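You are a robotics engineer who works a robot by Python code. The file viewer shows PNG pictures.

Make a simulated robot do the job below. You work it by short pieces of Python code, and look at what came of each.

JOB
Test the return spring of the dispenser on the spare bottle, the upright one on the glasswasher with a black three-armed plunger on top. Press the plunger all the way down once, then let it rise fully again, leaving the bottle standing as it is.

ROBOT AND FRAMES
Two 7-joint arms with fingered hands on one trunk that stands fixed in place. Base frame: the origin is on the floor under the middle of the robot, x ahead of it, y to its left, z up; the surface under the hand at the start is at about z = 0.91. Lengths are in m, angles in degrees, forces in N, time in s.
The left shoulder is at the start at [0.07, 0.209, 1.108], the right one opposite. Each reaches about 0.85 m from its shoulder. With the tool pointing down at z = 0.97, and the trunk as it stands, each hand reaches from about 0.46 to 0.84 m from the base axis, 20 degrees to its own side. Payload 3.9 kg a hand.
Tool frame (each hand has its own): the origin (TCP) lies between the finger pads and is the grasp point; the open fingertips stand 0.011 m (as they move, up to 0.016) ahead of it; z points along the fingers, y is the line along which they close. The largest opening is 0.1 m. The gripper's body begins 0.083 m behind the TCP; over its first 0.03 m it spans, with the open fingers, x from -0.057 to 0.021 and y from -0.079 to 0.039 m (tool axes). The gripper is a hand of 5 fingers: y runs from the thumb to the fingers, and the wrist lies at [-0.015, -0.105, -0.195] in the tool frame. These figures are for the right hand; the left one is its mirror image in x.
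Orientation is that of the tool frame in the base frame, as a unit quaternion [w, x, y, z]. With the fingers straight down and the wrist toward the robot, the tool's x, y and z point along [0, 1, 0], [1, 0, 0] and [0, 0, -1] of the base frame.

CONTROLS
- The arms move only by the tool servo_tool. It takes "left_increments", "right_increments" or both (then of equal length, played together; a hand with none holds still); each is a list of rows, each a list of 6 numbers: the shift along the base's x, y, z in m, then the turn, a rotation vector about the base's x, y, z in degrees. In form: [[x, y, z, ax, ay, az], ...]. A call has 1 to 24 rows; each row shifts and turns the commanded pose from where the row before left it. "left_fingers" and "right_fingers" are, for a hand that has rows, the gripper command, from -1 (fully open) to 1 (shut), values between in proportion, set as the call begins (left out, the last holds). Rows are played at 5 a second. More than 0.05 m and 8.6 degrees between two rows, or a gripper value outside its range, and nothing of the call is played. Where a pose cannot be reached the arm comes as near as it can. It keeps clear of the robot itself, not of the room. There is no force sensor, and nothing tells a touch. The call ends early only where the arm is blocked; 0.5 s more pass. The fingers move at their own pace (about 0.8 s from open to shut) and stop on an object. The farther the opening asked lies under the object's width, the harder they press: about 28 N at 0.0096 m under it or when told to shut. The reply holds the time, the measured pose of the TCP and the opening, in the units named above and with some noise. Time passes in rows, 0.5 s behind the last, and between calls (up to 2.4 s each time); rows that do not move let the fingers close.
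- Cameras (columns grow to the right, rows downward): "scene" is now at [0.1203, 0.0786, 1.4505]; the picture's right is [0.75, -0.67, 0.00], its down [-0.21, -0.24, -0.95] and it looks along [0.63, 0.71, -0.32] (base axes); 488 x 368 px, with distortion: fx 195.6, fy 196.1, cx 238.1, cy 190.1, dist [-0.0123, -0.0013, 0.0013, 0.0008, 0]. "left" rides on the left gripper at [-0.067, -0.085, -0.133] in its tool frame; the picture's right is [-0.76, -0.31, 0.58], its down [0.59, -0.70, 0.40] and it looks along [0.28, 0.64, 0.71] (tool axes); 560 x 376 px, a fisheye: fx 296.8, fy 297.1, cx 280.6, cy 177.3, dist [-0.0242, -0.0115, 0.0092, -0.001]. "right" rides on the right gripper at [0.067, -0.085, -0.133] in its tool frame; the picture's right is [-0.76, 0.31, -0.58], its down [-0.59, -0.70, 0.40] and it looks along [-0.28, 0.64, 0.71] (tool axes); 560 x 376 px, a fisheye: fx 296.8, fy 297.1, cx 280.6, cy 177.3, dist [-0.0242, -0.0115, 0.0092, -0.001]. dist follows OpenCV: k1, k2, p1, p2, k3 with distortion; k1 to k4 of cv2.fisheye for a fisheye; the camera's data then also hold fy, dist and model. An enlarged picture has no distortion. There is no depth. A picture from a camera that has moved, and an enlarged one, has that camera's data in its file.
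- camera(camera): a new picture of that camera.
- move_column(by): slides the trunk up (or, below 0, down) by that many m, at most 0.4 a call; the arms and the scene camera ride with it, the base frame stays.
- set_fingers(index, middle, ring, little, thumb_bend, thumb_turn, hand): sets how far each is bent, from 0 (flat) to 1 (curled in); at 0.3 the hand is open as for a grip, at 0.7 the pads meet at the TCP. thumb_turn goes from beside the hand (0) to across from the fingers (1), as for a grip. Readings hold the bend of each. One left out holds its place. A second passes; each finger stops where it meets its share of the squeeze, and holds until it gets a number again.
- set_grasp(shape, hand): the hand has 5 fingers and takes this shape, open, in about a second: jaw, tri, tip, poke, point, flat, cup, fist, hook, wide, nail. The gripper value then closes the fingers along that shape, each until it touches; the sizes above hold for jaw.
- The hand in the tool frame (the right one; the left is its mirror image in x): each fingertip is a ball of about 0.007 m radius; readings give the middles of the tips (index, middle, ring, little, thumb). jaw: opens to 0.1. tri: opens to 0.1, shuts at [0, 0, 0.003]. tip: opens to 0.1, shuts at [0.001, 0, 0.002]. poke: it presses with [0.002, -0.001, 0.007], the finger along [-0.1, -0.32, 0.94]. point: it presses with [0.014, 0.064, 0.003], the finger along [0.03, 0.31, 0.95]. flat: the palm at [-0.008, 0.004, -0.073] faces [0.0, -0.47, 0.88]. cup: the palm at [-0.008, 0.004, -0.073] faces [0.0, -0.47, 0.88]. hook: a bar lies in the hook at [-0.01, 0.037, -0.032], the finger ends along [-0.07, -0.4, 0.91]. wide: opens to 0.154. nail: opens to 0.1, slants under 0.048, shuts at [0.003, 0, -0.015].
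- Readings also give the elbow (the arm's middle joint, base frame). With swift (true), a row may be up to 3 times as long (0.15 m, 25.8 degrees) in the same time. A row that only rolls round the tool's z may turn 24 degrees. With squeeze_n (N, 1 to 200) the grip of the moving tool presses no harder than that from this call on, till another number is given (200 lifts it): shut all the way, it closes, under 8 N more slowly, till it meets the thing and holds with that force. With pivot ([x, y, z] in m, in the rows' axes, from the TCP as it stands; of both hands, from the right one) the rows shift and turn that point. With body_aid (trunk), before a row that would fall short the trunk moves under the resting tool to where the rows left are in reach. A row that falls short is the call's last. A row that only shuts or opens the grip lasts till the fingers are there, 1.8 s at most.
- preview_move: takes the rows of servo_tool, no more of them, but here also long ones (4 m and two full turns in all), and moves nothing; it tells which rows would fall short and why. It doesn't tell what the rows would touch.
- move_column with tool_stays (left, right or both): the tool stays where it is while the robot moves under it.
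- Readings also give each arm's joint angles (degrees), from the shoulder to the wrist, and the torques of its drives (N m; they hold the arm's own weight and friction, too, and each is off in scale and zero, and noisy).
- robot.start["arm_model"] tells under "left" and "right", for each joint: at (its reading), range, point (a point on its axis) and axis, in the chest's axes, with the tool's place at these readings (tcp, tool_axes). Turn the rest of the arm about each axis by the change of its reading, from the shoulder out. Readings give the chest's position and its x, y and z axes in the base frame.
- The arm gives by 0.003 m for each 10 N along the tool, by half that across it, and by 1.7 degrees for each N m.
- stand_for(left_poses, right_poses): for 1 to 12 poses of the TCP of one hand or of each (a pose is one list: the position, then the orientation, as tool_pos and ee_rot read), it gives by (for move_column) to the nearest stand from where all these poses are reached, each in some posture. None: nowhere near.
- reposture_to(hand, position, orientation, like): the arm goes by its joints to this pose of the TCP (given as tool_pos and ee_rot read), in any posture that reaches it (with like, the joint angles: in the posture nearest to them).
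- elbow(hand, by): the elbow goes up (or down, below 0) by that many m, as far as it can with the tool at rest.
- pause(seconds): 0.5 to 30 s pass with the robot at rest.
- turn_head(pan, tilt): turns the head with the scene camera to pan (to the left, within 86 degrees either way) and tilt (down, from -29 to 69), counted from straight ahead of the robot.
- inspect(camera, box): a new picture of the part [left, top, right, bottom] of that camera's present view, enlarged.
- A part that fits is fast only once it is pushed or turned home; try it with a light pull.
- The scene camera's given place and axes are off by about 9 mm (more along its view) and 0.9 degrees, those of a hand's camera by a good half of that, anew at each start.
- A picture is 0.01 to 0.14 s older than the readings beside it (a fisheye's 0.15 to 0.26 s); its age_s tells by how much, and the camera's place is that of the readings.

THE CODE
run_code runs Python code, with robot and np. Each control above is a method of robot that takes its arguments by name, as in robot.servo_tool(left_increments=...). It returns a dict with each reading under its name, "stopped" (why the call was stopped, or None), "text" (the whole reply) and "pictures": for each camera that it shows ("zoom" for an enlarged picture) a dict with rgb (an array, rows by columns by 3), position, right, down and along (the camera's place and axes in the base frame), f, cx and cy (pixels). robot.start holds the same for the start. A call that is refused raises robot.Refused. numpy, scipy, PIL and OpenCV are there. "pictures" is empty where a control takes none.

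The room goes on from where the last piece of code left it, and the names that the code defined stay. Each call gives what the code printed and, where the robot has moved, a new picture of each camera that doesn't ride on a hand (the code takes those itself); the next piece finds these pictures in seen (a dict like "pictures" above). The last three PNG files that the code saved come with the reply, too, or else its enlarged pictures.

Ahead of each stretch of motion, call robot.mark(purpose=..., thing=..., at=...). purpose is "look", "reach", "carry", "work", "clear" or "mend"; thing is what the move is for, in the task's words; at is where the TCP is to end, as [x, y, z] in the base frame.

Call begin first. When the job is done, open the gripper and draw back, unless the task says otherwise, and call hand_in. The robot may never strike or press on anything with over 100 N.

Request:
begin()

```text
The code runs in /workdir/runs/start0.
time: 0.0
left_tool_pos: [0.1967, 0.5651, 1.3097]
left_ee_rot: [-0.001, 0.392, 0.92, 0.001]
left_opening: 0.0998
left_shape: jaw
left_bend: [0.3, 0.3, 0.3, 0.3, 0.3, 0.98]
left_fingertips: [[-0.0062, 0.0545, -0.0002], [0.011, 0.0566, 0.004], [0.0276, 0.0577, -0.0001], [0.043, 0.0544, -0.0204], [-0.0001, -0.0582, 0.0031]]
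left_joint angles: [149.6, -4.9, -117.1, 86.9, -157.3, 113.2, 83.1]
left_joint torques: [3.66, -9.07, -4.44, -4.37, 0.69, 0.08, 0.04]
left_elbow: [0.2031, 0.2097, 1.3633]
right_tool_pos: [0.4158, 0.1195, 1.2844]
right_ee_rot: [0.001, 0.393, 0.92, 0.001]
right_opening: 0.0999
right_shape: jaw
right_bend: [0.3, 0.3, 0.3, 0.3, 0.3, 0.98]
right_fingertips: [[0.0056, 0.0554, -0.0003], [-0.0103, 0.0572, 0.004], [-0.0281, 0.057, 0.0002], [-0.0434, 0.0537, -0.0207], [-0.0005, -0.0576, 0.0031]]
right_joint angles: [165.3, 8.4, 59.8, 77.4, -3.0, -77.1, 34.0]
right_joint torques: [9.24, 4.66, 1.76, -5.8, -0.1, 0.38, -0.03]
right_elbow: [0.1566, -0.2268, 1.3859]
trunk travel left (down, up): [-0.75, 0.09]
chest position: [-0.0001, -0.0003, 1.1077]
chest axes: [[1.0, 0.0, 0.0], [0.0, 1.0, 0.0], [0.0, 0.0, 1.0]]
head pan, tilt: [48.2, 18.7]
at 0 s; pictures: scene
```

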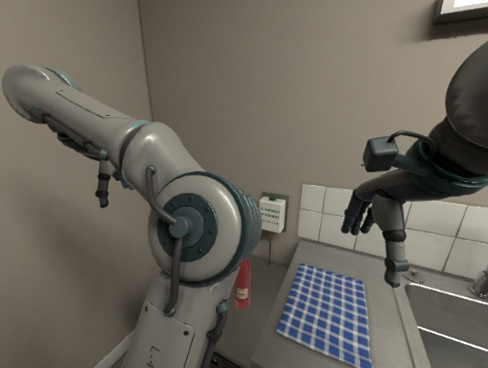

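```python
import json
print(robot.start.keys())
print(robot.start["arm_model"])
robot.mark(purpose="look", thing="spare bottle on the glasswasher", at=[0.4158,0.1195,1.2844])
r=robot.turn_head(pan=-15, tilt=25)
print(r["text"])
```

```text
dict_keys(['stopped', 'text', 'time', 'left_tool_pos', 'left_ee_rot', 'left_opening', 'left_shape', 'left_bend', 'left_fingertips', 'left_joint angles', 'left_joint torques', 'left_elbow', 'right_tool_pos', 'right_ee_rot', 'right_opening', 'right_shape', 'right_bend', 'right_fingertips', 'right_joint angles', 'right_joint torques', 'right_elbow', 'trunk travel left (down, up)', 'chest position', 'chest axes', 'head pan, tilt', 'pictures', 'arm_model'])
{'left': {'at': [149.6, -4.85, -117.07, 86.91, -157.26, 113.25, 83.06], 'range': [[-66.0, 170.0], [-23.0, 147.0], [-147.0, 147.0], [2.0, 144.0], [-164.0, 164.0], [-164.0, 164.0], [-172.0, 172.0]], 'point': [[0.07, 0.1394, 0.0], [0.07, 0.2087, 0.0], [0.1136, 0.2014, 0.0743], [0.2047, 0.2107, 0.2564], [0.185, 0.3018, 0.3182], [0.1102, 0.5037, 0.3963], [0.1341, 0.5266, 0.3525]], 'axis': [[0.0, -1.0, 0.0], [-0.8625, 0.0, 0.506], [-0.5042, 0.0846, -0.8594], [-0.7875, -0.4534, 0.4174], [0.3267, -0.8814, -0.3412], [-0.6405, -0.7587, -0.1193], [-0.4345, -0.4179, 0.7979]], 'slides': [False, False, False, False, False, False, False], 'tcp': [0.1965, 0.566, 0.2015], 'tool_axes': [[-0.692, 0.7219, 0.0013], [0.7219, 0.692, 0.0013], [0.0001, 0.0018, -1.0]]}, 'right': {'at': [165.3, 8.36, 59.84, 77.44, -3.0, -77.11, 34.0], 'range': [[-66.0, 170.0], [-23.0, 147.0], [-147.0, 147.0], [2.0, 144.0], [-164.0, 164.0], [-164.0, 164.0], [-172.0, 172.0]], 'point': [[0.07, -0.1395, 0.0], [0.07, -0.2088, 0.0], [0.0917, -0.2213, 0.0827], [0.1577, -0.2253, 0.2756], [0.222, -0.1484, 0.3251], [0.3503, 0.0356, 0.3715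], [0.3742, 0.0585, 0.3276]], 'axis': [[0.0, -1.0, 0.0], [0.9673, 0.0, -0.2537], [0.251, -0.1455, 0.957], [-0.8178, 0.4971, 0.2901], [0.5601, 0.8033, 0.2025], [0.9933, -0.043, -0.1071], [0.4355, 0.417, -0.7978]], 'slides': [False, False, False, False, False, False, False], 'tcp': [0.4161, 0.1194, 0.1767], 'tool_axes': [[-0.6914, 0.7224, 0.0001], [0.7224, 0.6914, 0.0014], [0.001, 0.0011, -1.0]]}}
time: 1.7
left_tool_pos: [0.1967, 0.565, 1.3097]
left_ee_rot: [-0.001, 0.392, 0.92, 0.001]
left_opening: 0.0998
left_shape: jaw
left_bend: [0.3, 0.3, 0.3, 0.3, 0.3, 0.98]
left_fingertips: [[-0.0062, 0.0545, -0.0002], [0.011, 0.0566, 0.004], [0.0276, 0.0577, -0.0001], [0.043, 0.0544, -0.0204], [-0.0001, -0.0582, 0.0031]]
left_joint angles: [149.6, -4.9, -117.1, 86.9, -157.3, 113.2, 83.1]
left_joint torques: [3.7, -9.31, -4.42, -4.59, 0.67, 0.08, 0.04]
left_elbow: [0.2031, 0.2097, 1.3633]
right_tool_pos: [0.4158, 0.1195, 1.2844]
right_ee_rot: [0.001, 0.393, 0.92, 0.001]
right_opening: 0.0999
right_shape: jaw
right_bend: [0.3, 0.3, 0.3, 0.3, 0.3, 0.98]
right_fingertips: [[0.0056, 0.0554, -0.0003], [-0.0103, 0.0572, 0.004], [-0.0281, 0.057, 0.0002], [-0.0434, 0.0537, -0.0207], [-0.0005, -0.0576, 0.0031]]
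right_joint angles: [165.3, 8.4, 59.8, 77.4, -3.0, -77.1, 34.0]
right_joint torques: [9.18, 4.64, 1.65, -5.74, -0.11, 0.36, -0.02]
right_elbow: [0.1566, -0.2268, 1.3859]
trunk travel left (down, up): [-0.75, 0.09]
chest position: [-0.0001, -0.0003, 1.1077]
chest axes: [[1.0, 0.0, 0.0], [0.0, 1.0, 0.0], [0.0, 0.0, 1.0]]
head pan, tilt: [-14.9, 24.9]
at 2 s; pictures: scene
```

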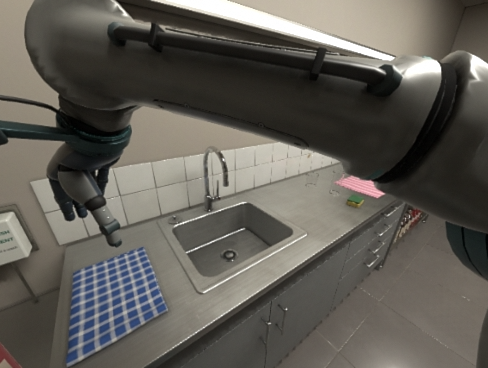

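```python
from PIL import Image
def save(p,name,s=1):
    im=Image.fromarray(np.asarray(p["rgb"]).astype(np.uint8))
    if s!=1: im=im.resize((int(im.width*s),int(im.height*s)),Image.LANCZOS)
    im.save(name)
def meta(p): return {k:(np.round(v,4).tolist() if k not in('model',) and not isinstance(v,str) else v) for k,v in p.items() if k!='rgb'}
for c in ["left","right"]:
    p=robot.camera(camera=c)["pictures"][c]; save(p,c+".png",1.6); print(meta(p))
p=seen["scene"]; print(meta(p)); save(p,"s.png",2)
```

```text
{'position': [0.1815, 0.4591, 1.4437], 'right': [0.3027, -0.7577, -0.5782], 'down': [-0.915, -0.0612, -0.3988], 'along': [0.2668, 0.6498, -0.7118], 'f': 296.8, 'cx': 280.6, 'cy': 177.3, 'fy': 297.1, 'dist': [-0.0242, -0.0115, 0.0092, -0.001], 'model': 'fisheye', 'age_s': 0.2}
{'position': [0.3091, 0.1095, 1.4182], 'right': [0.7445, -0.3347, 0.5778], 'down': [-0.1003, -0.9115, -0.3987], 'along': [0.6601, 0.2389, -0.7122], 'f': 296.8, 'cx': 280.6, 'cy': 177.3, 'fy': 297.1, 'dist': [-0.0242, -0.0115, 0.0092, -0.001], 'model': 'fisheye', 'age_s': 0.195}
{'position': [0.1502, -0.0267, 1.4391], 'right': [-0.2576, -0.9662, 0.0], 'down': [-0.407, 0.1085, -0.907], 'along': [0.8764, -0.2336, -0.4212], 'f': 195.6, 'cx': 238.1, 'cy': 190.1, 'fy': 196.1, 'dist': [-0.0123, -0.0013, 0.0013, 0.0008, 0.0], 'model': 'radial', 'age_s': 0.047}
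at 2 s; pictures: left.png, right.png, s.png
```

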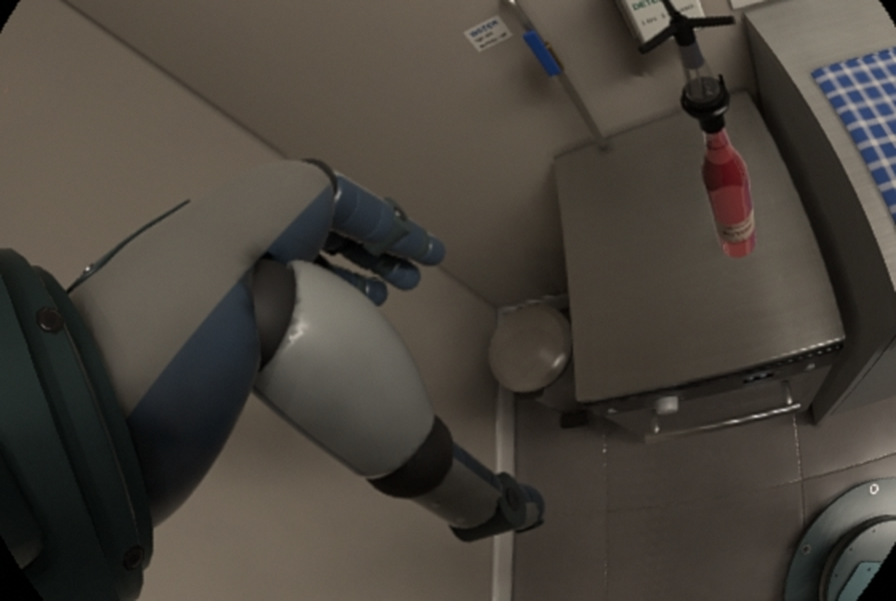

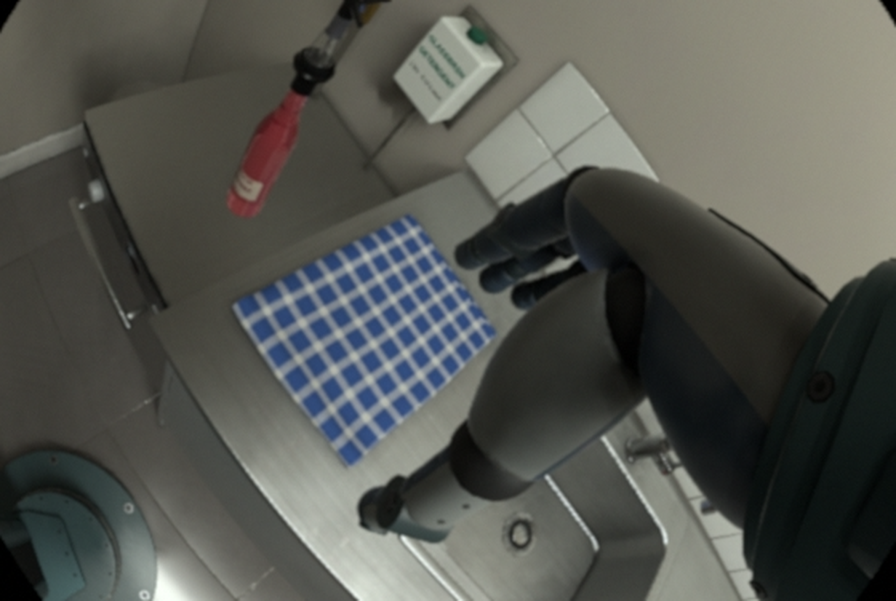

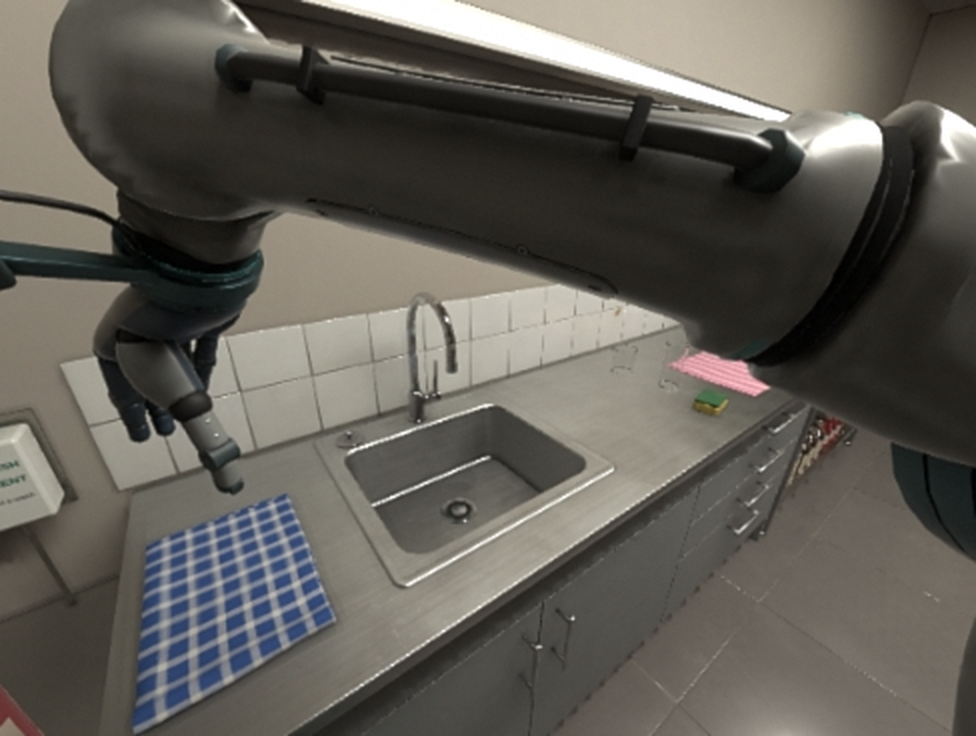

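```python
Z={}
Z['L1']=robot.inspect(camera="left",box=[380,0,500,170])["pictures"]["zoom"]
Z['L2']=robot.inspect(camera="left",box=[390,0,480,90])["pictures"]["zoom"]
Z['R1']=robot.inspect(camera="right",box=[130,0,270,140])["pictures"]["zoom"]
for k in Z: print(k,Z[k]['rgb'].shape,meta(Z[k])); save(Z[k],k+".png")
```

```text
L1 (560, 560, 3) {'position': [0.1815, 0.4591, 1.4437], 'right': [0.3027, -0.7577, -0.5782], 'down': [-0.915, -0.0612, -0.3988], 'along': [0.2668, 0.6498, -0.7118], 'f': 620.6, 'cx': -185.3, 'cy': 575.7, 'age_s': 0.2}
L2 (560, 560, 3) {'position': [0.1815, 0.4591, 1.4437], 'right': [0.3027, -0.7577, -0.5782], 'down': [-0.915, -0.0612, -0.3988], 'along': [0.2668, 0.6498, -0.7118], 'f': 963.5, 'cx': -387.0, 'cy': 854.6, 'age_s': 0.2}
R1 (560, 560, 3) {'position': [0.3091, 0.1095, 1.4182], 'right': [0.7445, -0.3347, 0.5778], 'down': [-0.1003, -0.9115, -0.3987], 'along': [0.6601, 0.2389, -0.7122], 'f': 855.5, 'cx': 579.1, 'cy': 667.7, 'age_s': 0.195}
at 2 s; pictures: L1.png, L2.png, R1.png
```

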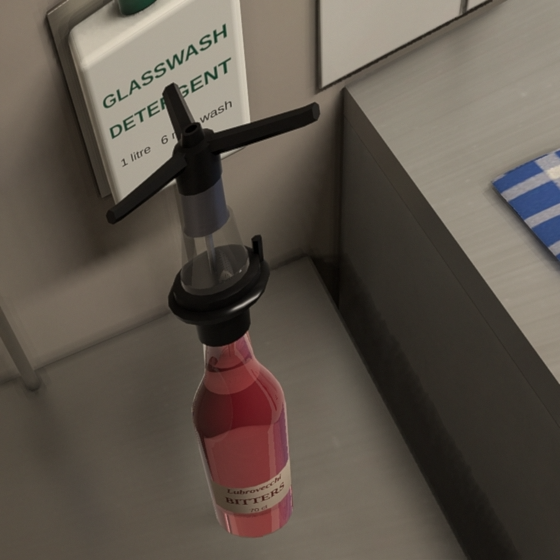

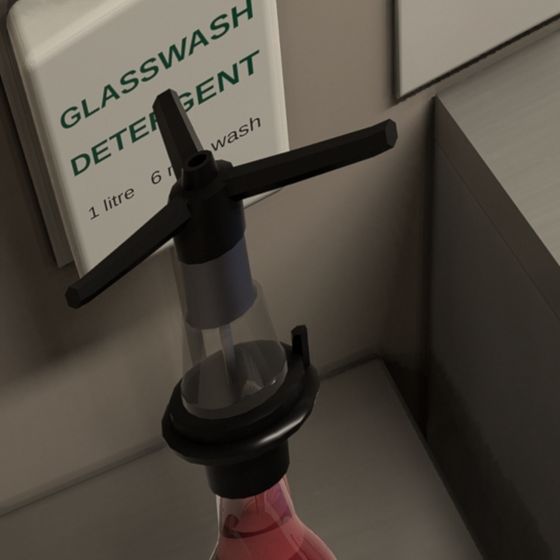

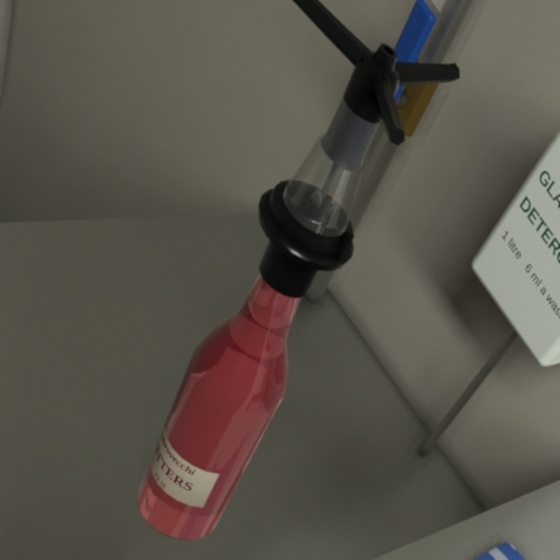

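```python
import cv2
def ray(p,u,v):
    f=p['f']; fy=p.get('fy',f)
    model=p.get('model')
    if model is None or 'dist' not in p:
        x=(u-p['cx'])/f; y=(v-p['cy'])/fy
    else:
        K=np.array([[f,0,p['cx']],[0,fy,p['cy']],[0,0,1.]])
        pts=np.array([[[u,v]]],float)
        if model=='fisheye': x,y=cv2.fisheye.undistortPoints(pts,K,np.array(p['dist'],float))[0,0]
        else: x,y=cv2.undistortPoints(pts,K,np.array(p['dist'],float))[0,0]
    d=x*np.array(p['right'])+y*np.array(p['down'])+np.array(p['along'])
    return np.array(p['position']),d/np.linalg.norm(d)
def tri(*rays):
    A=np.zeros((3,3));b=np.zeros(3)
    for o,d in rays:
        M=np.eye(3)-np.outer(d,d);A+=M;b+=M@o
    X=np.linalg.solve(A,b)
    return X,[float(np.linalg.norm(np.cross(X-o,d))) for o,d in rays]
def proj(p,X):
    X=np.atleast_2d(np.array(X,float))-np.array(p['position'])
    c=np.stack([X@np.array(p['right']),X@np.array(p['down']),X@np.array(p['along'])],1)
    f=p['f'];fy=p.get('fy',f)
    K=np.array([[f,0,p['cx']],[0,fy,p['cy']],[0,0,1.]])
    if p.get('model')=='fisheye':
        return cv2.fisheye.projectPoints(c[None],np.zeros(3),np.zeros(3),K,np.array(p['dist'],float))[0][0]
    if 'dist' in p:
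        return cv2.projectPoints(c,np.zeros(3),np.zeros(3),K,np.array(p['dist'],float))[0][:,0]
    return np.stack([f*c[:,0]/c[:,2]+p['cx'],fy*c[:,1]/c[:,2]+p['cy']],1)
np.set_printoptions(precision=4,suppress=True)
print('nozzle',tri(ray(Z['L2'],198.5,158.5),ray(Z['R1'],386,50)))
print('tipA (toward right)',tri(ray(Z['L2'],391,133),ray(Z['R1'],397,137)))
print('tipB (far)',tri(ray(Z['L2'],165,94),ray(Z['R1'],457,71)))
print('base',tri(ray(Z['L1'],255,512),ray(Z['R1'],178,512)))
Z['L3']=robot.inspect(camera="left",box=[405,0,445,40])["pictures"]["zoom"]
Z['R2']=robot.inspect(camera="right",box=[195,0,255,50])["pictures"]["zoom"]
Z['R3']=robot.inspect(camera="right",box=[130,90,190,150])["pictures"]["zoom"]
for k in ['L3','R2','R3']: print(k,Z[k]['rgb'].shape,meta(Z[k])); save(Z[k],k+".png")
```

```text
nozzle (array([0.5594, 0.5384, 1.1765]), [0.003145592299514028, 0.0031455922995140256])
tipA (toward right) (array([0.5519, 0.4847, 1.1684]), [0.0023631757382825114, 0.002363175738282274])
tipB (far) (array([0.6129, 0.557 , 1.1702]), [0.00280414385590003, 0.0028041438558997775])
base (array([0.561 , 0.5371, 0.7269]), [0.0018890109515876533, 0.0018890109515876975])
L3 (560, 560, 3) {'position': [0.1815, 0.4591, 1.4437], 'right': [0.3027, -0.7577, -0.5782], 'down': [-0.915, -0.0612, -0.3988], 'along': [0.2668, 0.6498, -0.7118], 'f': 2089.1, 'cx': -1010.1, 'cy': 1682.6, 'age_s': 0.2}
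R2 (560, 560, 3) {'position': [0.3091, 0.1095, 1.4182], 'right': [0.7445, -0.3347, 0.5778], 'down': [-0.1003, -0.9115, -0.3987], 'along': [0.6601, 0.2389, -0.7122], 'f': 2089.1, 'cx': 737.7, 'cy': 1508.0, 'age_s': 0.195}
R3 (560, 560, 3) {'position': [0.3091, 0.1095, 1.4182], 'right': [0.7445, -0.3347, 0.5778], 'down': [-0.1003, -0.9115, -0.3987], 'along': [0.6601, 0.2389, -0.7122], 'f': 2089.1, 'cx': 1219.1, 'cy': 731.6, 'age_s': 0.195}
at 2 s; pictures: L3.png, R2.png, R3.png
```

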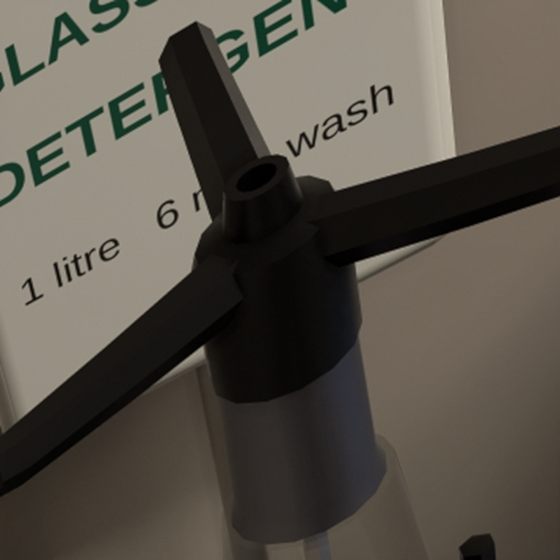

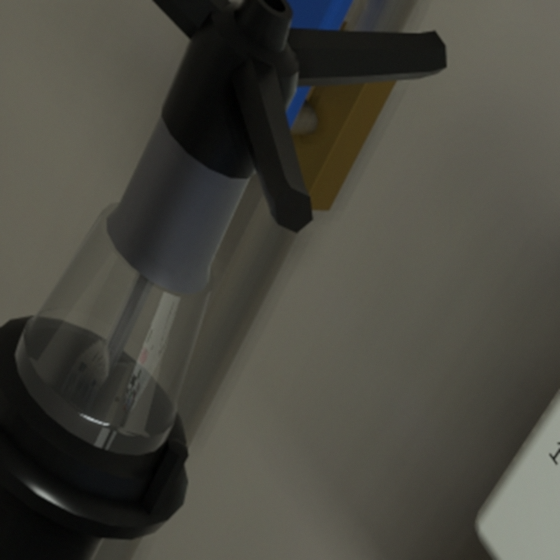

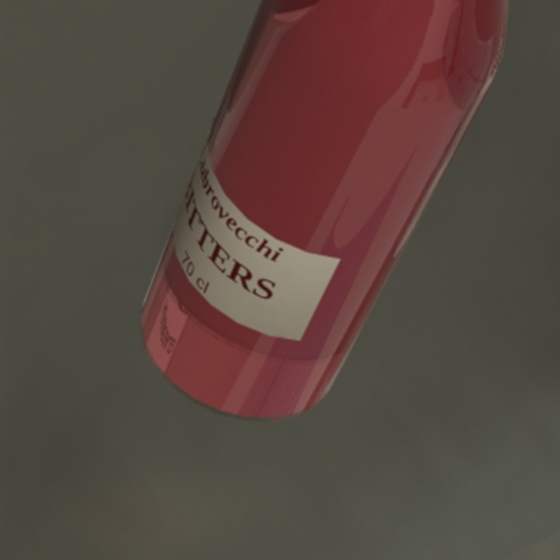

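```python
from scipy.spatial.transform import Rotation as Rot, Slerp
def q2R(q): return Rot.from_quat([q[1],q[2],q[3],q[0]])
def R2q(R): 
    q=R.as_quat(); return [q[3],q[0],q[1],q[2]]
print('nozzle',tri(ray(Z['L3'],257,176),ray(Z['R1'],386,50)))
ft=np.array([0.1,-0.32,0.94]); ft/=np.linalg.norm(ft)
def Rpress(psi):
    c,s=np.cos(np.radians(psi)),np.sin(np.radians(psi))
    R0=Rot.from_matrix(np.array([[-s,c,0],[c,s,0],[0,0,-1.]]).T)
    ax=np.cross(ft,[0,0,1.]); ang=np.arcsin(np.linalg.norm(ax))
    return R0*Rot.from_rotvec(ax/np.linalg.norm(ax)*ang)
def path(p0,R0,p1,R1,n,ease=True):
    t=np.linspace(0,1,n+1)
    s=(3*t**2-2*t**3) if ease else t
    rv=(R1*R0.inv()).as_rotvec(degrees=True)
    return [np.concatenate([(np.array(p1)-np.array(p0))*d,rv*d]).tolist() for d in np.diff(s)]
p0=np.array(r['left_tool_pos']);R0=q2R(r['left_ee_rot'])
for psi in [35,15,0,-15]:
    R1=Rpress(psi); print(psi,R1.apply(ft))
    rows=path(p0,R0,[0.56,0.538,1.225],R1,10,False)+[[0,0,-0.04,0,0,0],[0,0,-0.04,0,0,0]]
    print(robot.preview_move(left_increments=rows)['text'])
def rect(p,X,half=0.06,n=600):
    X=np.array(X,float);o=np.array(p['position']);a=X-o;a/=np.linalg.norm(a)
    rr=np.cross(a,[0,0,1.]);rr/=np.linalg.norm(rr);dd=np.cross(a,rr)
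    g=(np.arange(n)-(n-1)/2)/n*2*half
    U,V=np.meshgrid(g,g)
    P=X+U.reshape(-1,1)*rr+V.reshape(-1,1)*dd
    uv=proj(p,P).reshape(n,n,2).astype(np.float32)
    im=cv2.remap(np.asarray(p['rgb']).astype(np.uint8),uv[...,0],uv[...,1],cv2.INTER_CUBIC)
    f=np.linalg.norm(X-o)*n/(2*half)
    return dict(rgb=im,position=o,right=rr,down=dd,along=a,f=f,cx=(n-1)/2,cy=(n-1)/2)
def gam(im,g=0.6): return (255*(np.asarray(im)/255.)**g).astype(np.uint8)
A=rect(Z['L2'],[0.56,0.538,1.125],0.08);B=rect(Z['R1'],[0.56,0.538,1.125],0.08)
Image.fromarray(gam(np.hstack([A['rgb'],B['rgb']]))).save('rect.png')
```

```text
nozzle (array([0.5596, 0.5388, 1.1761]), [0.003044995887251536, 0.003044995887251612])
35 [ 0. -0. -1.]
every row is in reach
left fingertips at the last pose, as now bent (base frame): [[0.605, 0.565, 1.163], [0.598, 0.58, 1.158], [0.588, 0.594, 1.161], [0.57, 0.602, 1.178], [0.516, 0.507, 1.123]]
15 [ 0. -0. -1.]
every row is in reach
left fingertips at the last pose, as now bent (base frame): [[0.611, 0.548, 1.163], [0.61, 0.564, 1.158], [0.606, 0.581, 1.161], [0.591, 0.595, 1.178], [0.508, 0.524, 1.123]]
0 [ 0. -0. -1.]
every row is in reach
left fingertips at the last pose, as now bent (base frame): [[0.612, 0.534, 1.163], [0.615, 0.55, 1.158], [0.615, 0.568, 1.161], [0.605, 0.585, 1.178], [0.506, 0.538, 1.123]]
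-15 [ 0. -0. -1.]
every row is in reach
left fingertips at the last pose, as now bent (base frame): [[0.608, 0.521, 1.163], [0.616, 0.536, 1.158], [0.621, 0.552, 1.161], [0.615, 0.571, 1.178], [0.507, 0.552, 1.123]]
at 2 s; pictures: scene, rect.png
```

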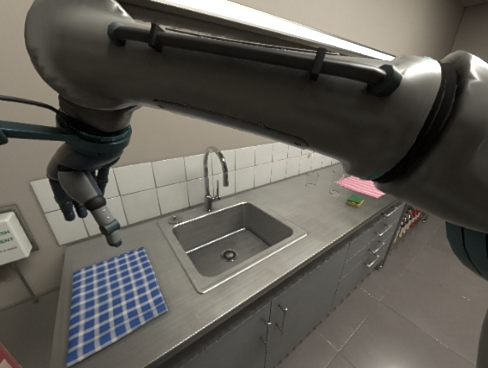

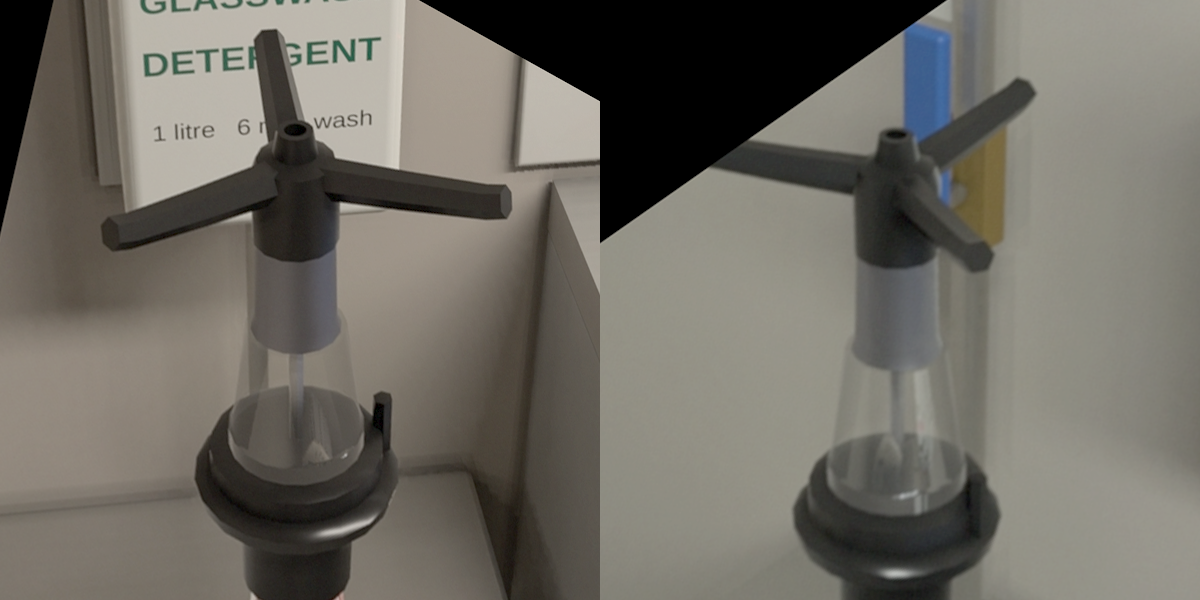

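```python
robot.mark(purpose="reach", thing="plunger of the dispenser on the spare bottle", at=[0.56,0.538,1.215])
r=robot.turn_head(pan=46, tilt=27)
r=robot.set_grasp(shape="poke",hand="left")
print(r['text'])
R1=Rpress(0)
tips=np.array(r['left_fingertips'])
print(R1.apply(tips-tips[0]))
p=robot.camera(camera="left")["pictures"]["left"]; save(p,"left.png",1.6); PL0=p
print(proj(p,np.array(r['left_tool_pos'])+q2R(r['left_ee_rot']).apply(tips))*1.6)
```

```text
time: 5.0
left_tool_pos: [0.1965, 0.5649, 1.3098]
left_ee_rot: [-0.001, 0.392, 0.92, 0.001]
left_opening: 0.0001
left_shape: poke
left_bend: [0.71, 0.87, 0.92, 0.91, 1.0, 0.95]
left_fingertips: [[-0.0025, 0.0051, 0.0011], [0.0087, -0.0074, -0.0244], [0.0242, -0.0153, -0.0371], [0.0388, -0.0137, -0.0405], [-0.0096, 0.0004, -0.0366]]
left_joint angles: [149.6, -4.9, -117.1, 86.9, -157.2, 113.2, 83.1]
left_joint torques: [3.86, -8.72, -4.55, -4.64, 0.6, 0.03, 0.07]
left_elbow: [0.2031, 0.2097, 1.3633]
right_tool_pos: [0.4158, 0.1194, 1.2844]
right_ee_rot: [0.001, 0.393, 0.92, 0.001]
right_opening: 0.0999
right_shape: jaw
right_bend: [0.3, 0.3, 0.3, 0.3, 0.3, 0.98]
right_fingertips: [[0.0056, 0.0554, -0.0003], [-0.0103, 0.0572, 0.004], [-0.0281, 0.057, 0.0002], [-0.0434, 0.0537, -0.0207], [-0.0005, -0.0576, 0.0031]]
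right_joint angles: [165.3, 8.4, 59.8, 77.4, -3.0, -77.1, 34.0]
right_joint torques: [9.26, 4.63, 1.76, -5.79, -0.09, 0.38, -0.03]
right_elbow: [0.1566, -0.2268, 1.3859]
trunk travel left (down, up): [-0.75, 0.09]
chest position: [-0.0002, -0.0004, 1.1077]
chest axes: [[1.0, 0.0, 0.0001], [0.0, 1.0, 0.0001], [-0.0001, -0.0001, 1.0]]
head pan, tilt: [45.9, 27.0]
[[ 0.      0.      0.    ]
 [-0.0198  0.0135  0.0189]
 [-0.0311  0.0301  0.0268]
 [-0.0305  0.0449  0.029 ]
 [-0.0167 -0.0034  0.0347]]
[[456.2628 361.8662]
 [396.8263 389.0957]
 [340.7569 424.4017]
 [303.2559 437.5145]
 [407.6261 326.1563]]
at 5 s; pictures: scene, left.png
```

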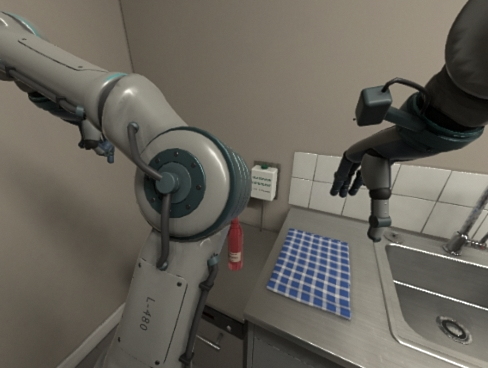

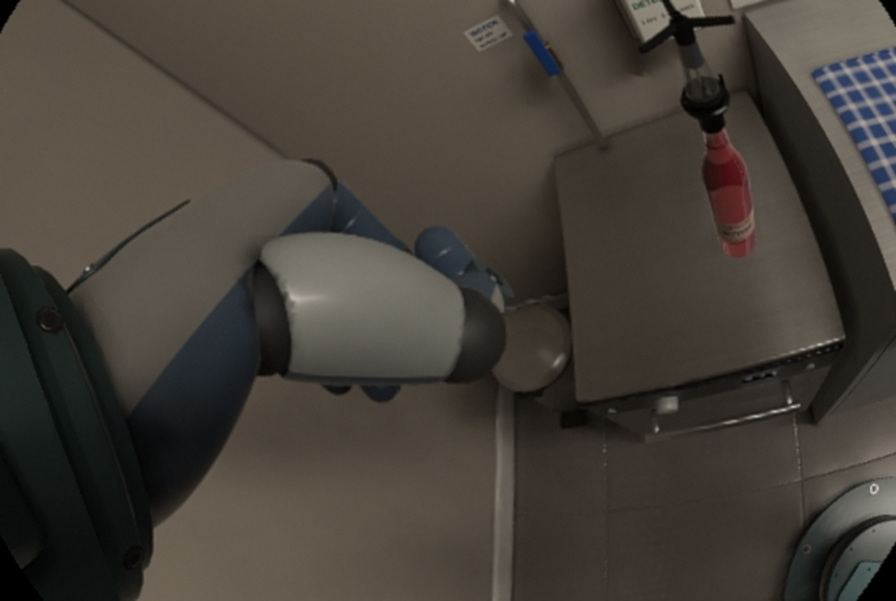

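```python
tip_t=np.array([-0.0026,0.003,0.0008])
R1=Rpress(0)
N=np.array([0.5596,0.5388,1.176])
p1=N+[0,0,0.052]-R1.apply(tip_t)
p0=np.array(r['left_tool_pos']);R0=q2R(r['left_ee_rot'])
rows=path(p0,R0,p1,R1,13)
print(np.abs(np.array(rows)).max(0))
robot.mark(purpose="reach", thing="plunger of the dispenser on the spare bottle", at=p1.tolist())
r=robot.servo_tool(left_increments=rows); cmd=p1.copy()
print(r['text'],p1,R2q(R1))
def look(cam,X,half=0.06,n=600):
    p=robot.camera(camera=cam)["pictures"][cam]
    v=rect(p,X,half,9)
    g=np.linspace(-half,half,5);U,V=np.meshgrid(g,g)
    uv=proj(p,np.array(X)+U.reshape(-1,1)*v['right']+V.reshape(-1,1)*v['down'])
    H,W=p['rgb'].shape[:2]
    box=[int(max(0,uv[:,0].min())),int(max(0,uv[:,1].min())),int(min(W,uv[:,0].max()+1)),int(min(H,uv[:,1].max()+1))]
    z=robot.inspect(camera=cam,box=box)["pictures"]["zoom"]
    return p,z,rect(z,X,half,n)
V1={c:look(c,N+[0,0,0.01],0.07) for c in ['left','right','scene']}
Image.fromarray(gam(np.hstack([V1[c][2]['rgb'] for c in V1]))).save('rect.png')
save(V1['left'][0],'left.png',1.6);save(V1['right'][0],'right.png',1.6)
```

```text
[0.0415 0.0027 0.0095 0.1655 2.3088 5.0017]
time: 8.0
left_tool_pos: [0.5571, 0.5427, 1.2277]
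left_ee_rot: [0.152, 0.697, 0.696, 0.08]
left_opening: 0.0001
left_shape: poke
left_bend: [0.72, 0.9, 0.94, 0.95, 1.0, 1.0]
left_fingertips: [[-0.003, 0.0018, 0.0], [0.0092, -0.0115, -0.031], [0.0245, -0.0162, -0.0411], [0.0354, -0.0161, -0.0483], [-0.0062, -0.0036, -0.0387]]
left_joint angles: [132.8, 5.9, -85.7, 65.3, -110.5, 103.8, 79.1]
left_joint torques: [10.3, -10.01, -5.97, -3.45, 1.04, 0.15, 0.04]
left_elbow: [0.2792, 0.2695, 1.299]
right_tool_pos: [0.4159, 0.1195, 1.2844]
right_ee_rot: [0.001, 0.393, 0.92, 0.001]
right_opening: 0.0999
right_shape: jaw
right_bend: [0.3, 0.3, 0.3, 0.3, 0.3, 0.98]
right_fingertips: [[0.0056, 0.0554, -0.0003], [-0.0103, 0.0572, 0.004], [-0.0281, 0.057, 0.0002], [-0.0434, 0.0537, -0.0207], [-0.0005, -0.0576, 0.0031]]
right_joint angles: [165.3, 8.4, 59.8, 77.4, -3.0, -77.1, 34.0]
right_joint torques: [8.94, 4.28, 1.48, -5.94, -0.07, 0.32, -0.04]
right_elbow: [0.1566, -0.2268, 1.3859]
left joints allow a turn about the tool's z of: [40.0, -90.0]
trunk travel left (down, up): [-0.75, 0.09]
chest position: [-0.0001, -0.0003, 1.1077]
chest axes: [[1.0, 0.0, 0.0], [0.0, 1.0, 0.0], [0.0, 0.0, 1.0]]
head pan, tilt: [45.9, 27.0] [0.5565 0.5414 1.2275] [np.float64(0.15100029589209232), np.float64(0.6967577876970659), np.float64(0.6967577876970659), np.float64(0.07909539308633406)]
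at 8 s; pictures: scene, rect.png, left.png, right.png
```

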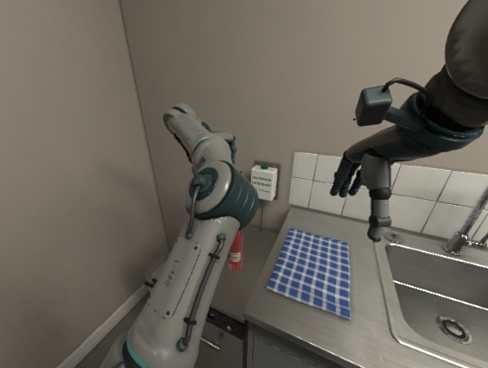

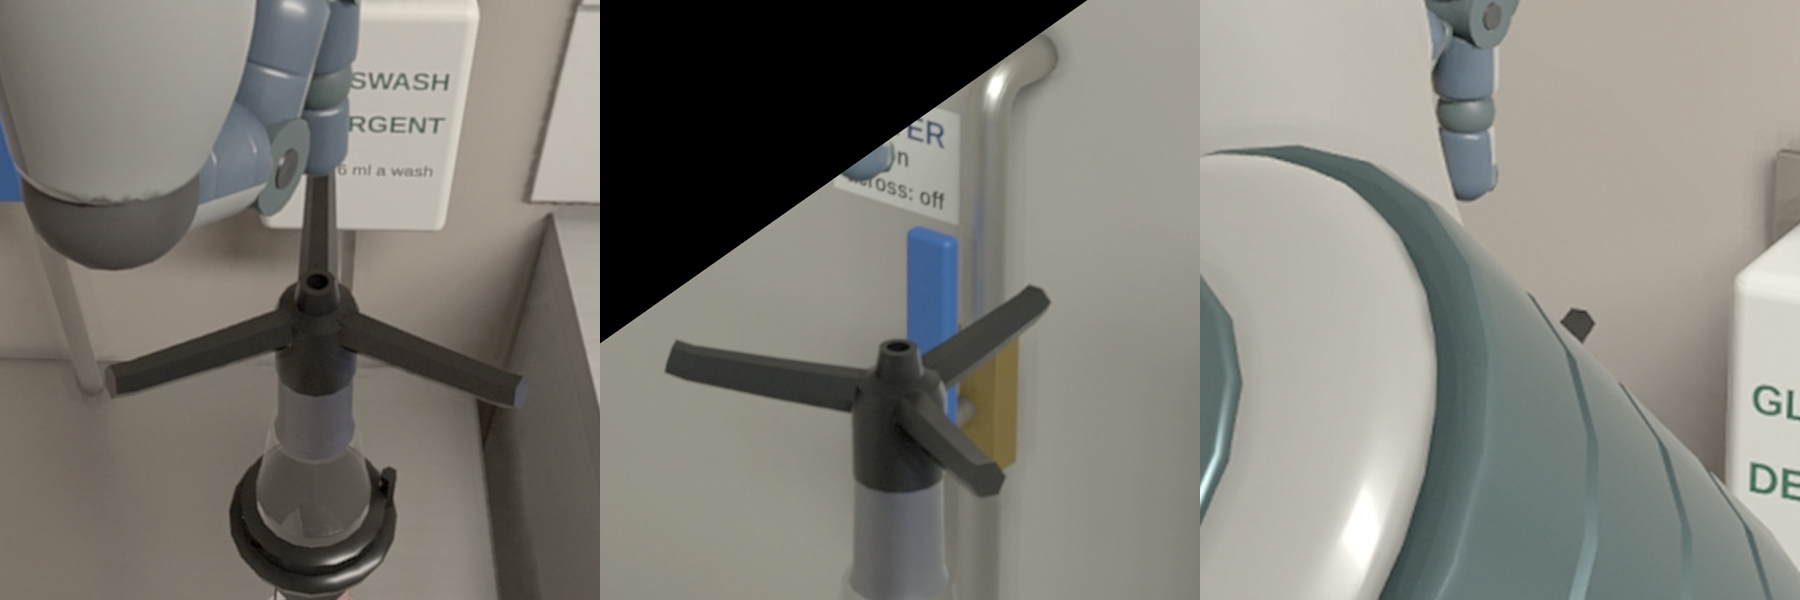

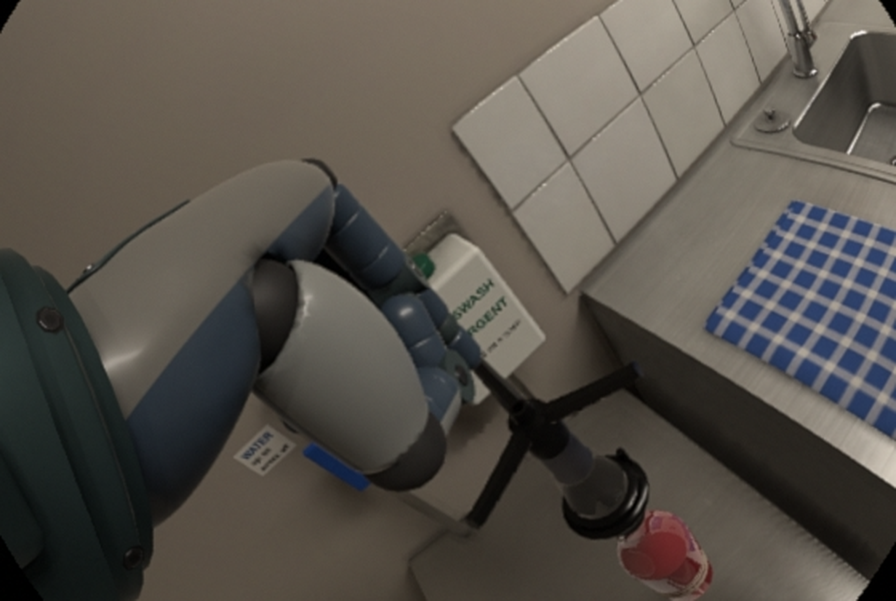

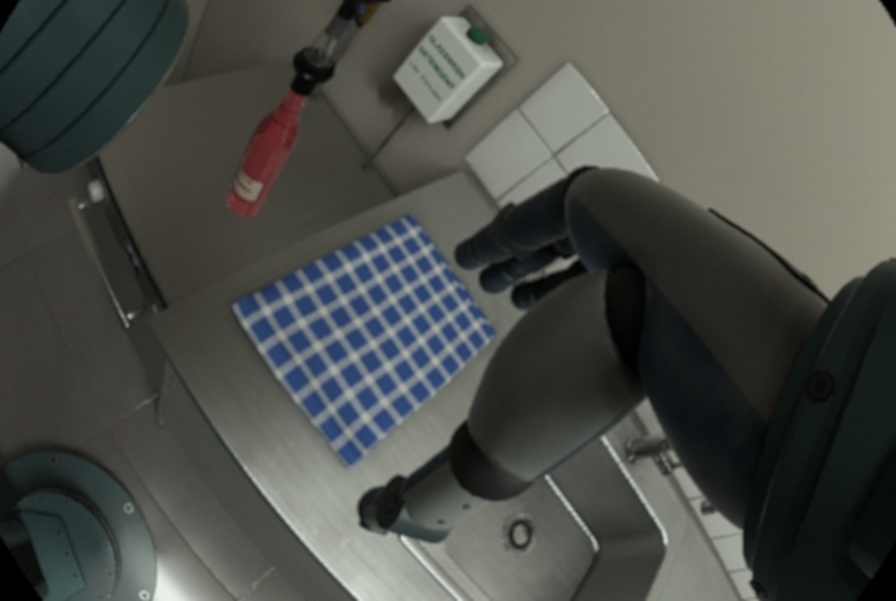

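```python
def tipw(r): return np.array(r['left_tool_pos'])+q2R(r['left_ee_rot']).apply(np.array(r['left_fingertips'][0]))
T=tipw(r);print(T)
from PIL import ImageDraw
def draw(v,pts,rad=0.007):
    im=Image.fromarray(gam(v['rgb']));d=ImageDraw.Draw(im)
    for X,rr in pts:
        u=proj(v,X)[0];s=v['f']*rr/np.linalg.norm(np.array(X)-v['position'])
        d.ellipse([u[0]-s,u[1]-s,u[0]+s,u[1]+s],outline=(255,0,0)); d.point([u[0],u[1]],fill=(255,255,0))
    return np.asarray(im)
C=(T+N)/2
a=look('left',C,0.035,700); 
zr=robot.inspect(camera='right',box=[200,0,270,10])['pictures']['zoom']
print(meta(zr))
b=rect(zr,C,0.035,700)
Image.fromarray(np.hstack([draw(a[2],[(T,0.007),(N,0.004)]),draw(b,[(T,0.007),(N,0.004)])])).save('rect.png')
Image.fromarray(gam(zr['rgb'])).save('zr.png')
print(proj(a[2],[T,N]),proj(b,[T,N]))
r_pre=r
```

```text
[0.5587 0.5397 1.2286]
{'position': [0.3092, 0.1095, 1.4182], 'right': [0.7444, -0.3348, 0.5779], 'down': [-0.1003, -0.9115, -0.3989], 'along': [0.6603, 0.2389, -0.7121], 'f': 1976.1, 'cx': 639.9, 'cy': 1614.4, 'age_s': 0.175}
[[342.9136 142.0939]
 [354.9077 519.7863]] [[343.3329 102.8911]
 [355.4372 586.9159]]
at 8 s; pictures: rect.png, zr.png
```

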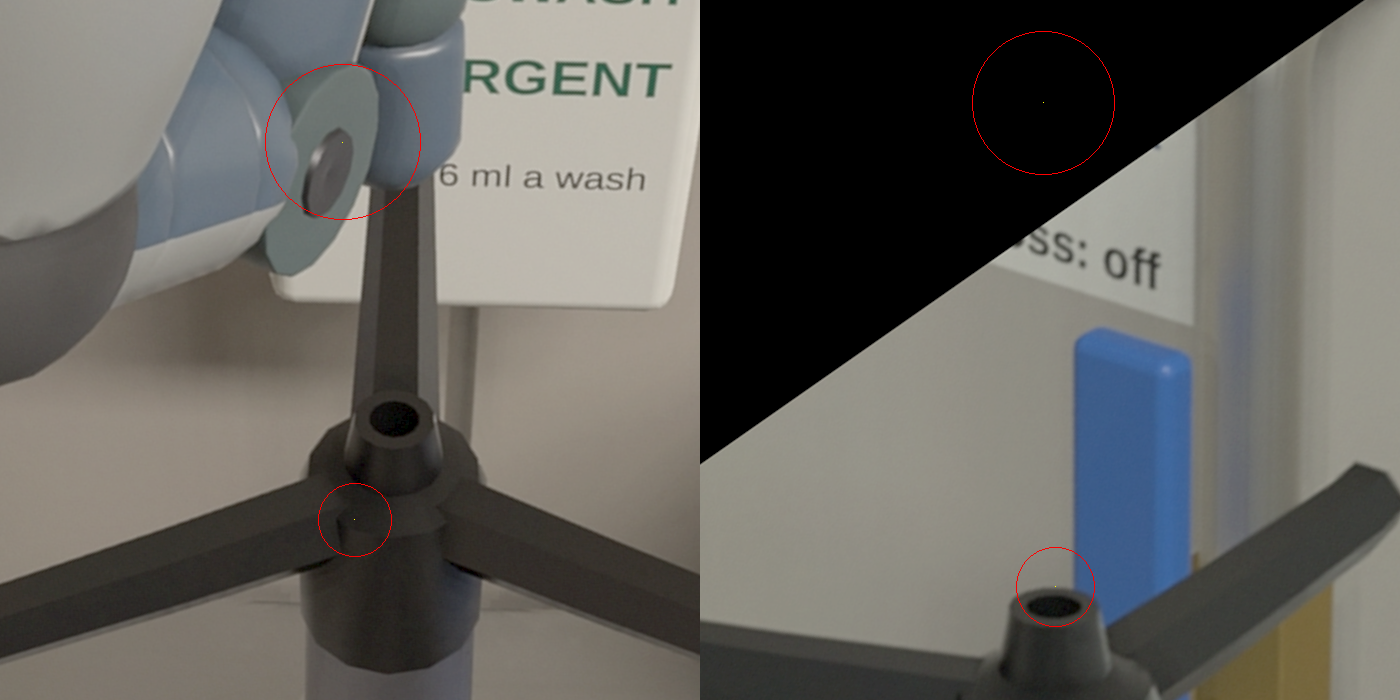

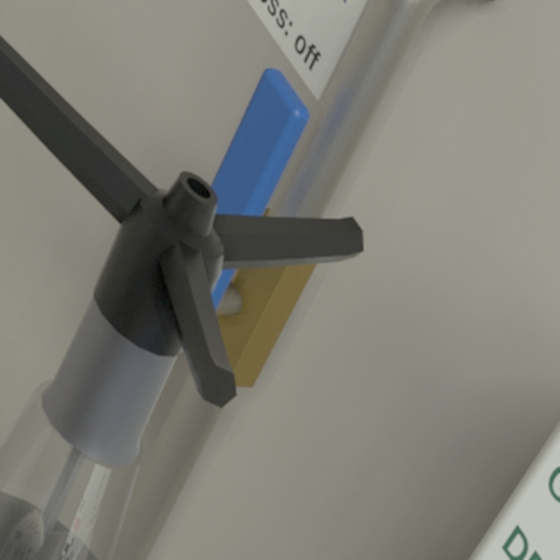

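```python
zr2=robot.inspect(camera='right',box=[185,0,285,20])['pictures']['zoom']
b2=rect(zr2,C,0.045,900)
sc=look('scene',T,0.03,600)
tl=look('left',T,0.03,600)
Image.fromarray(gam(b2['rgb'])).save('b2.png')
Image.fromarray(np.hstack([draw(tl[2],[(T,0.007)]),draw(sc[2],[(T,0.007)])])).save('rect.png')
```

```text
at 8 s; pictures: b2.png, rect.png
```

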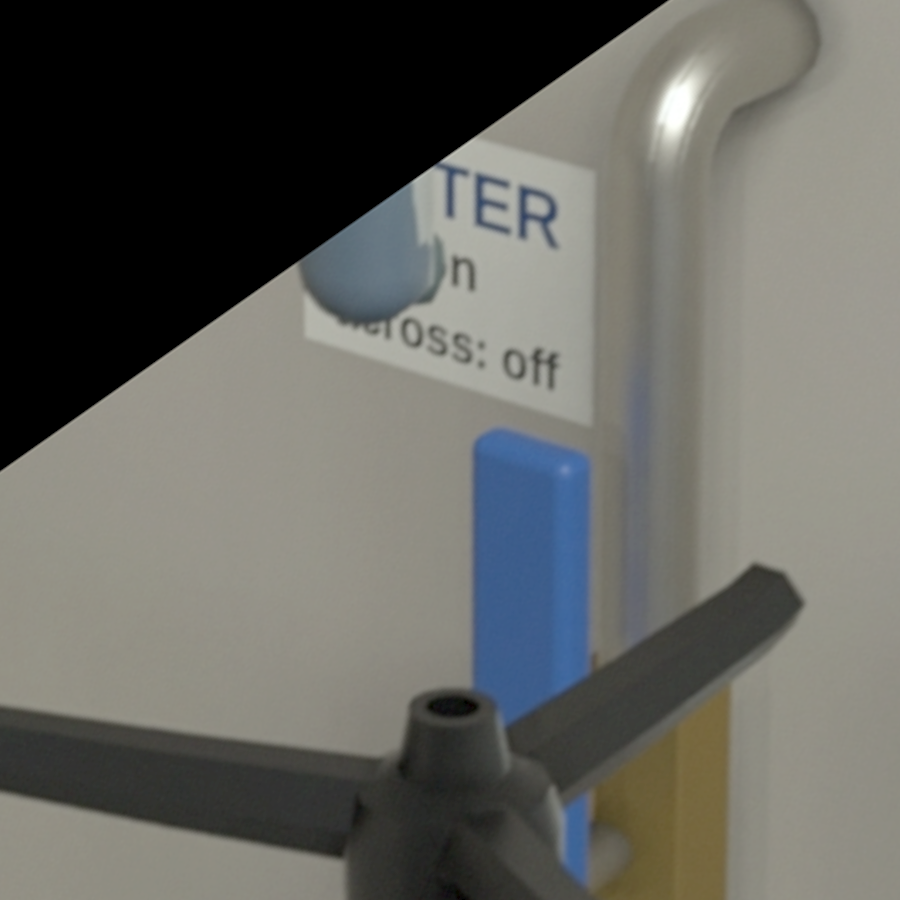

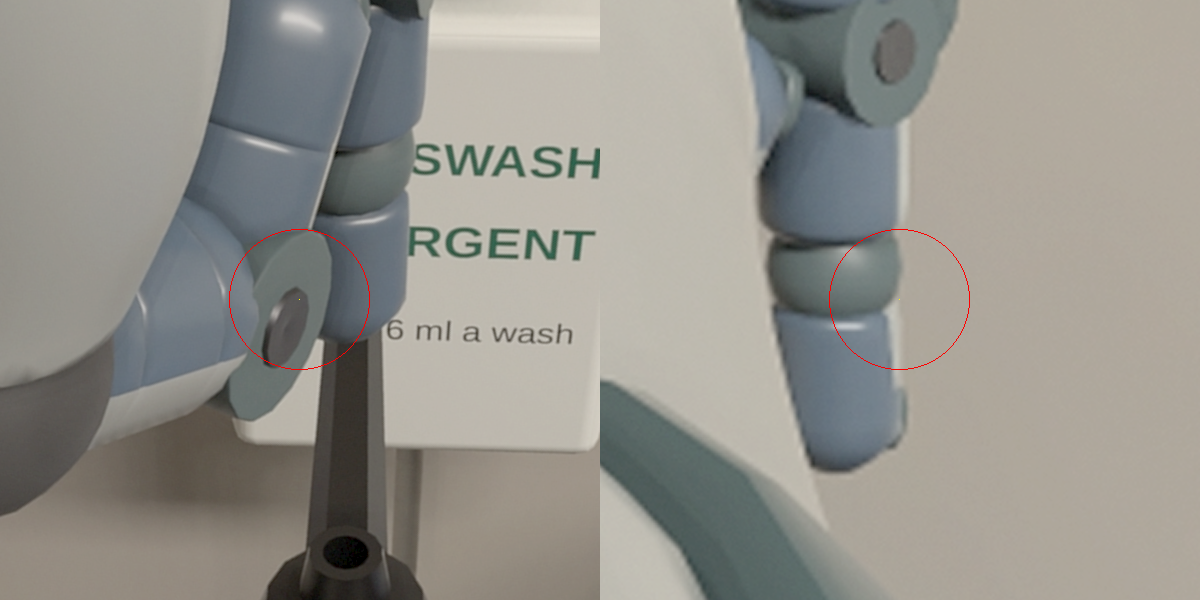

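```python
from scipy.optimize import least_squares
def camR(p): return np.array([p['right'],p['down'],p['along']],float).T
def ob(cam,base,v,u,w,name,s=0.0006):
    o,d=ray(v,u,w);Rc=camR(base)
    return dict(cam=cam,o=o,Rc=Rc,dc=Rc.T@d,name=name,s=s)
Ls=Z['L3'];Ln=V1['left'][0];Rn=V1['right'][0];Sn=V1['scene'][0]
OB=[ob('L',Ls,Z['L3'],257,176,'N',0.0005),ob('L',Ln,a[2],394.5,419,'N',0.0003),ob('R',Rn,b2,452,706,'N',0.0003),
 ob('L',Ls,A,503,202,'A'),ob('L',Ln,V1['left'][2],519,389,'A'),ob('R',Rn,V1['right'][2],389,482,'A'),ob('S',Sn,V1['scene'][2],378,323,'A'),
 ob('L',Ls,A,113,234,'C'),ob('L',Ln,V1['left'][2],112,381,'C'),ob('R',Rn,V1['right'][2],73,357,'C',0.001),
 ob('L',Ls,A,269,38,'B',0.0015),ob('R',Rn,V1['right'][2],439,297,'B',0.0015),
 ob('L',Ln,tl[2],347,282,'T',0.0007),ob('R',Rn,b2,368,256,'T',0.0005),ob('S',Sn,sc[2],245,415,'T',0.0007)]
def BA(OB,known,verbose=True):
    names=sorted({o['name'] for o in OB}); cams=['L','R','S']
    x0=np.concatenate([np.zeros(18)]+[known.get(n,N) for n in names])
    def res(x):
        out=[]
        for i,c in enumerate(cams):
            k=1.0 if c=='S' else 0.6
            out+=list(x[6*i:6*i+3]/(0.006*k))+list(x[6*i+3:6*i+6]/np.radians(0.6*k))
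        P={n:x[18+3*i:21+3*i] for i,n in enumerate(names)}
        for n in known: out+=list((P[n]-known[n])/0.0008)
        for o in OB:
            i=cams.index(o['cam']);e=x[6*i:6*i+6]
            oo=o['o']+o['Rc']@e[:3];d=o['Rc']@Rot.from_rotvec(e[3:]).apply(o['dc'])
            out+=list(np.cross(P[o['name']]-oo,d)/o['s'])
        return np.array(out)
    s=least_squares(res,x0,x_scale=0.001)
    cov=np.linalg.inv(s.jac.T@s.jac)
    P={n:s.x[18+3*i:21+3*i] for i,n in enumerate(names)}
    if verbose:
        print('cost',s.cost);print(s.x[:18].reshape(3,6))
        for i,n in enumerate(names): print(n,P[n],np.sqrt(np.diag(cov))[18+3*i:21+3*i])
        print(np.round(np.linalg.norm(s.fun[-3*len(OB):].reshape(-1,3),axis=1),1))
    return P,s.x[:18].reshape(3,6)
P,E=BA(OB,{'T':T})
print(P['N']-P['T'], (P['A']+P['B']+P['C'])/3)
```

```text
cost 420.34676996298464
[[-0.0034  0.0002 -0.0085  0.0013  0.0096 -0.0181]
 [-0.     -0.0279  0.022  -0.0061  0.002   0.0112]
 [ 0.0113  0.0258 -0.0416  0.0294 -0.0056  0.0262]]
A [0.5474 0.4827 1.1897] [0.0012 0.0011 0.0012]
B [0.6133 0.5549 1.1814] [0.0028 0.0023 0.0023]
C [0.5241 0.5727 1.1781] [0.0015 0.0015 0.0016]
N [0.5628 0.5363 1.1876] [0.0012 0.0012 0.0012]
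T [0.5583 0.5385 1.2288] [0.0008 0.0008 0.0008]
[ 2.5  0.6  0.9  4.4  2.3 10.6 12.7  0.6  1.2  1.7  1.2  1.2  4.3  9.7
 14.4]
[ 0.0045 -0.0022 -0.0412] [0.5616 0.5368 1.1831]
at 8 s; pictures: none, as the robot has not moved
```

```python
OB[6]=ob('S',Sn,V1['scene'][2],378,321,'B',0.0015)
P,E=BA(OB,{'T':T})
print(P['N']-P['T'], (P['A']+P['B']+P['C'])/3)
```

```text
cost 10.08247681021904
[[-0.0017  0.004  -0.006   0.     -0.0027 -0.0112]
 [ 0.0052 -0.0005  0.0016  0.0014  0.0068  0.0029]
 [ 0.0002 -0.0047 -0.0022  0.0094  0.0093 -0.0023]]
A [0.5613 0.4872 1.168 ] [0.0013 0.0011 0.0014]
B [0.6221 0.5624 1.1693] [0.0027 0.0023 0.0021]
C [0.5283 0.5798 1.1669] [0.0015 0.0015 0.0017]
N [0.5705 0.5427 1.1755] [0.0012 0.0012 0.0013]
T [0.5588 0.5395 1.2284] [0.0008 0.0008 0.0008]
[0.1 0.2 0.2 0.5 0.8 0.4 1.5 0.3 0.3 0.4 0.5 1.1 0.5 0.3 0.7]
[ 0.0117  0.0032 -0.0529] [0.5706 0.5431 1.1681]
at 8 s; pictures: none, as the robot has not moved
```

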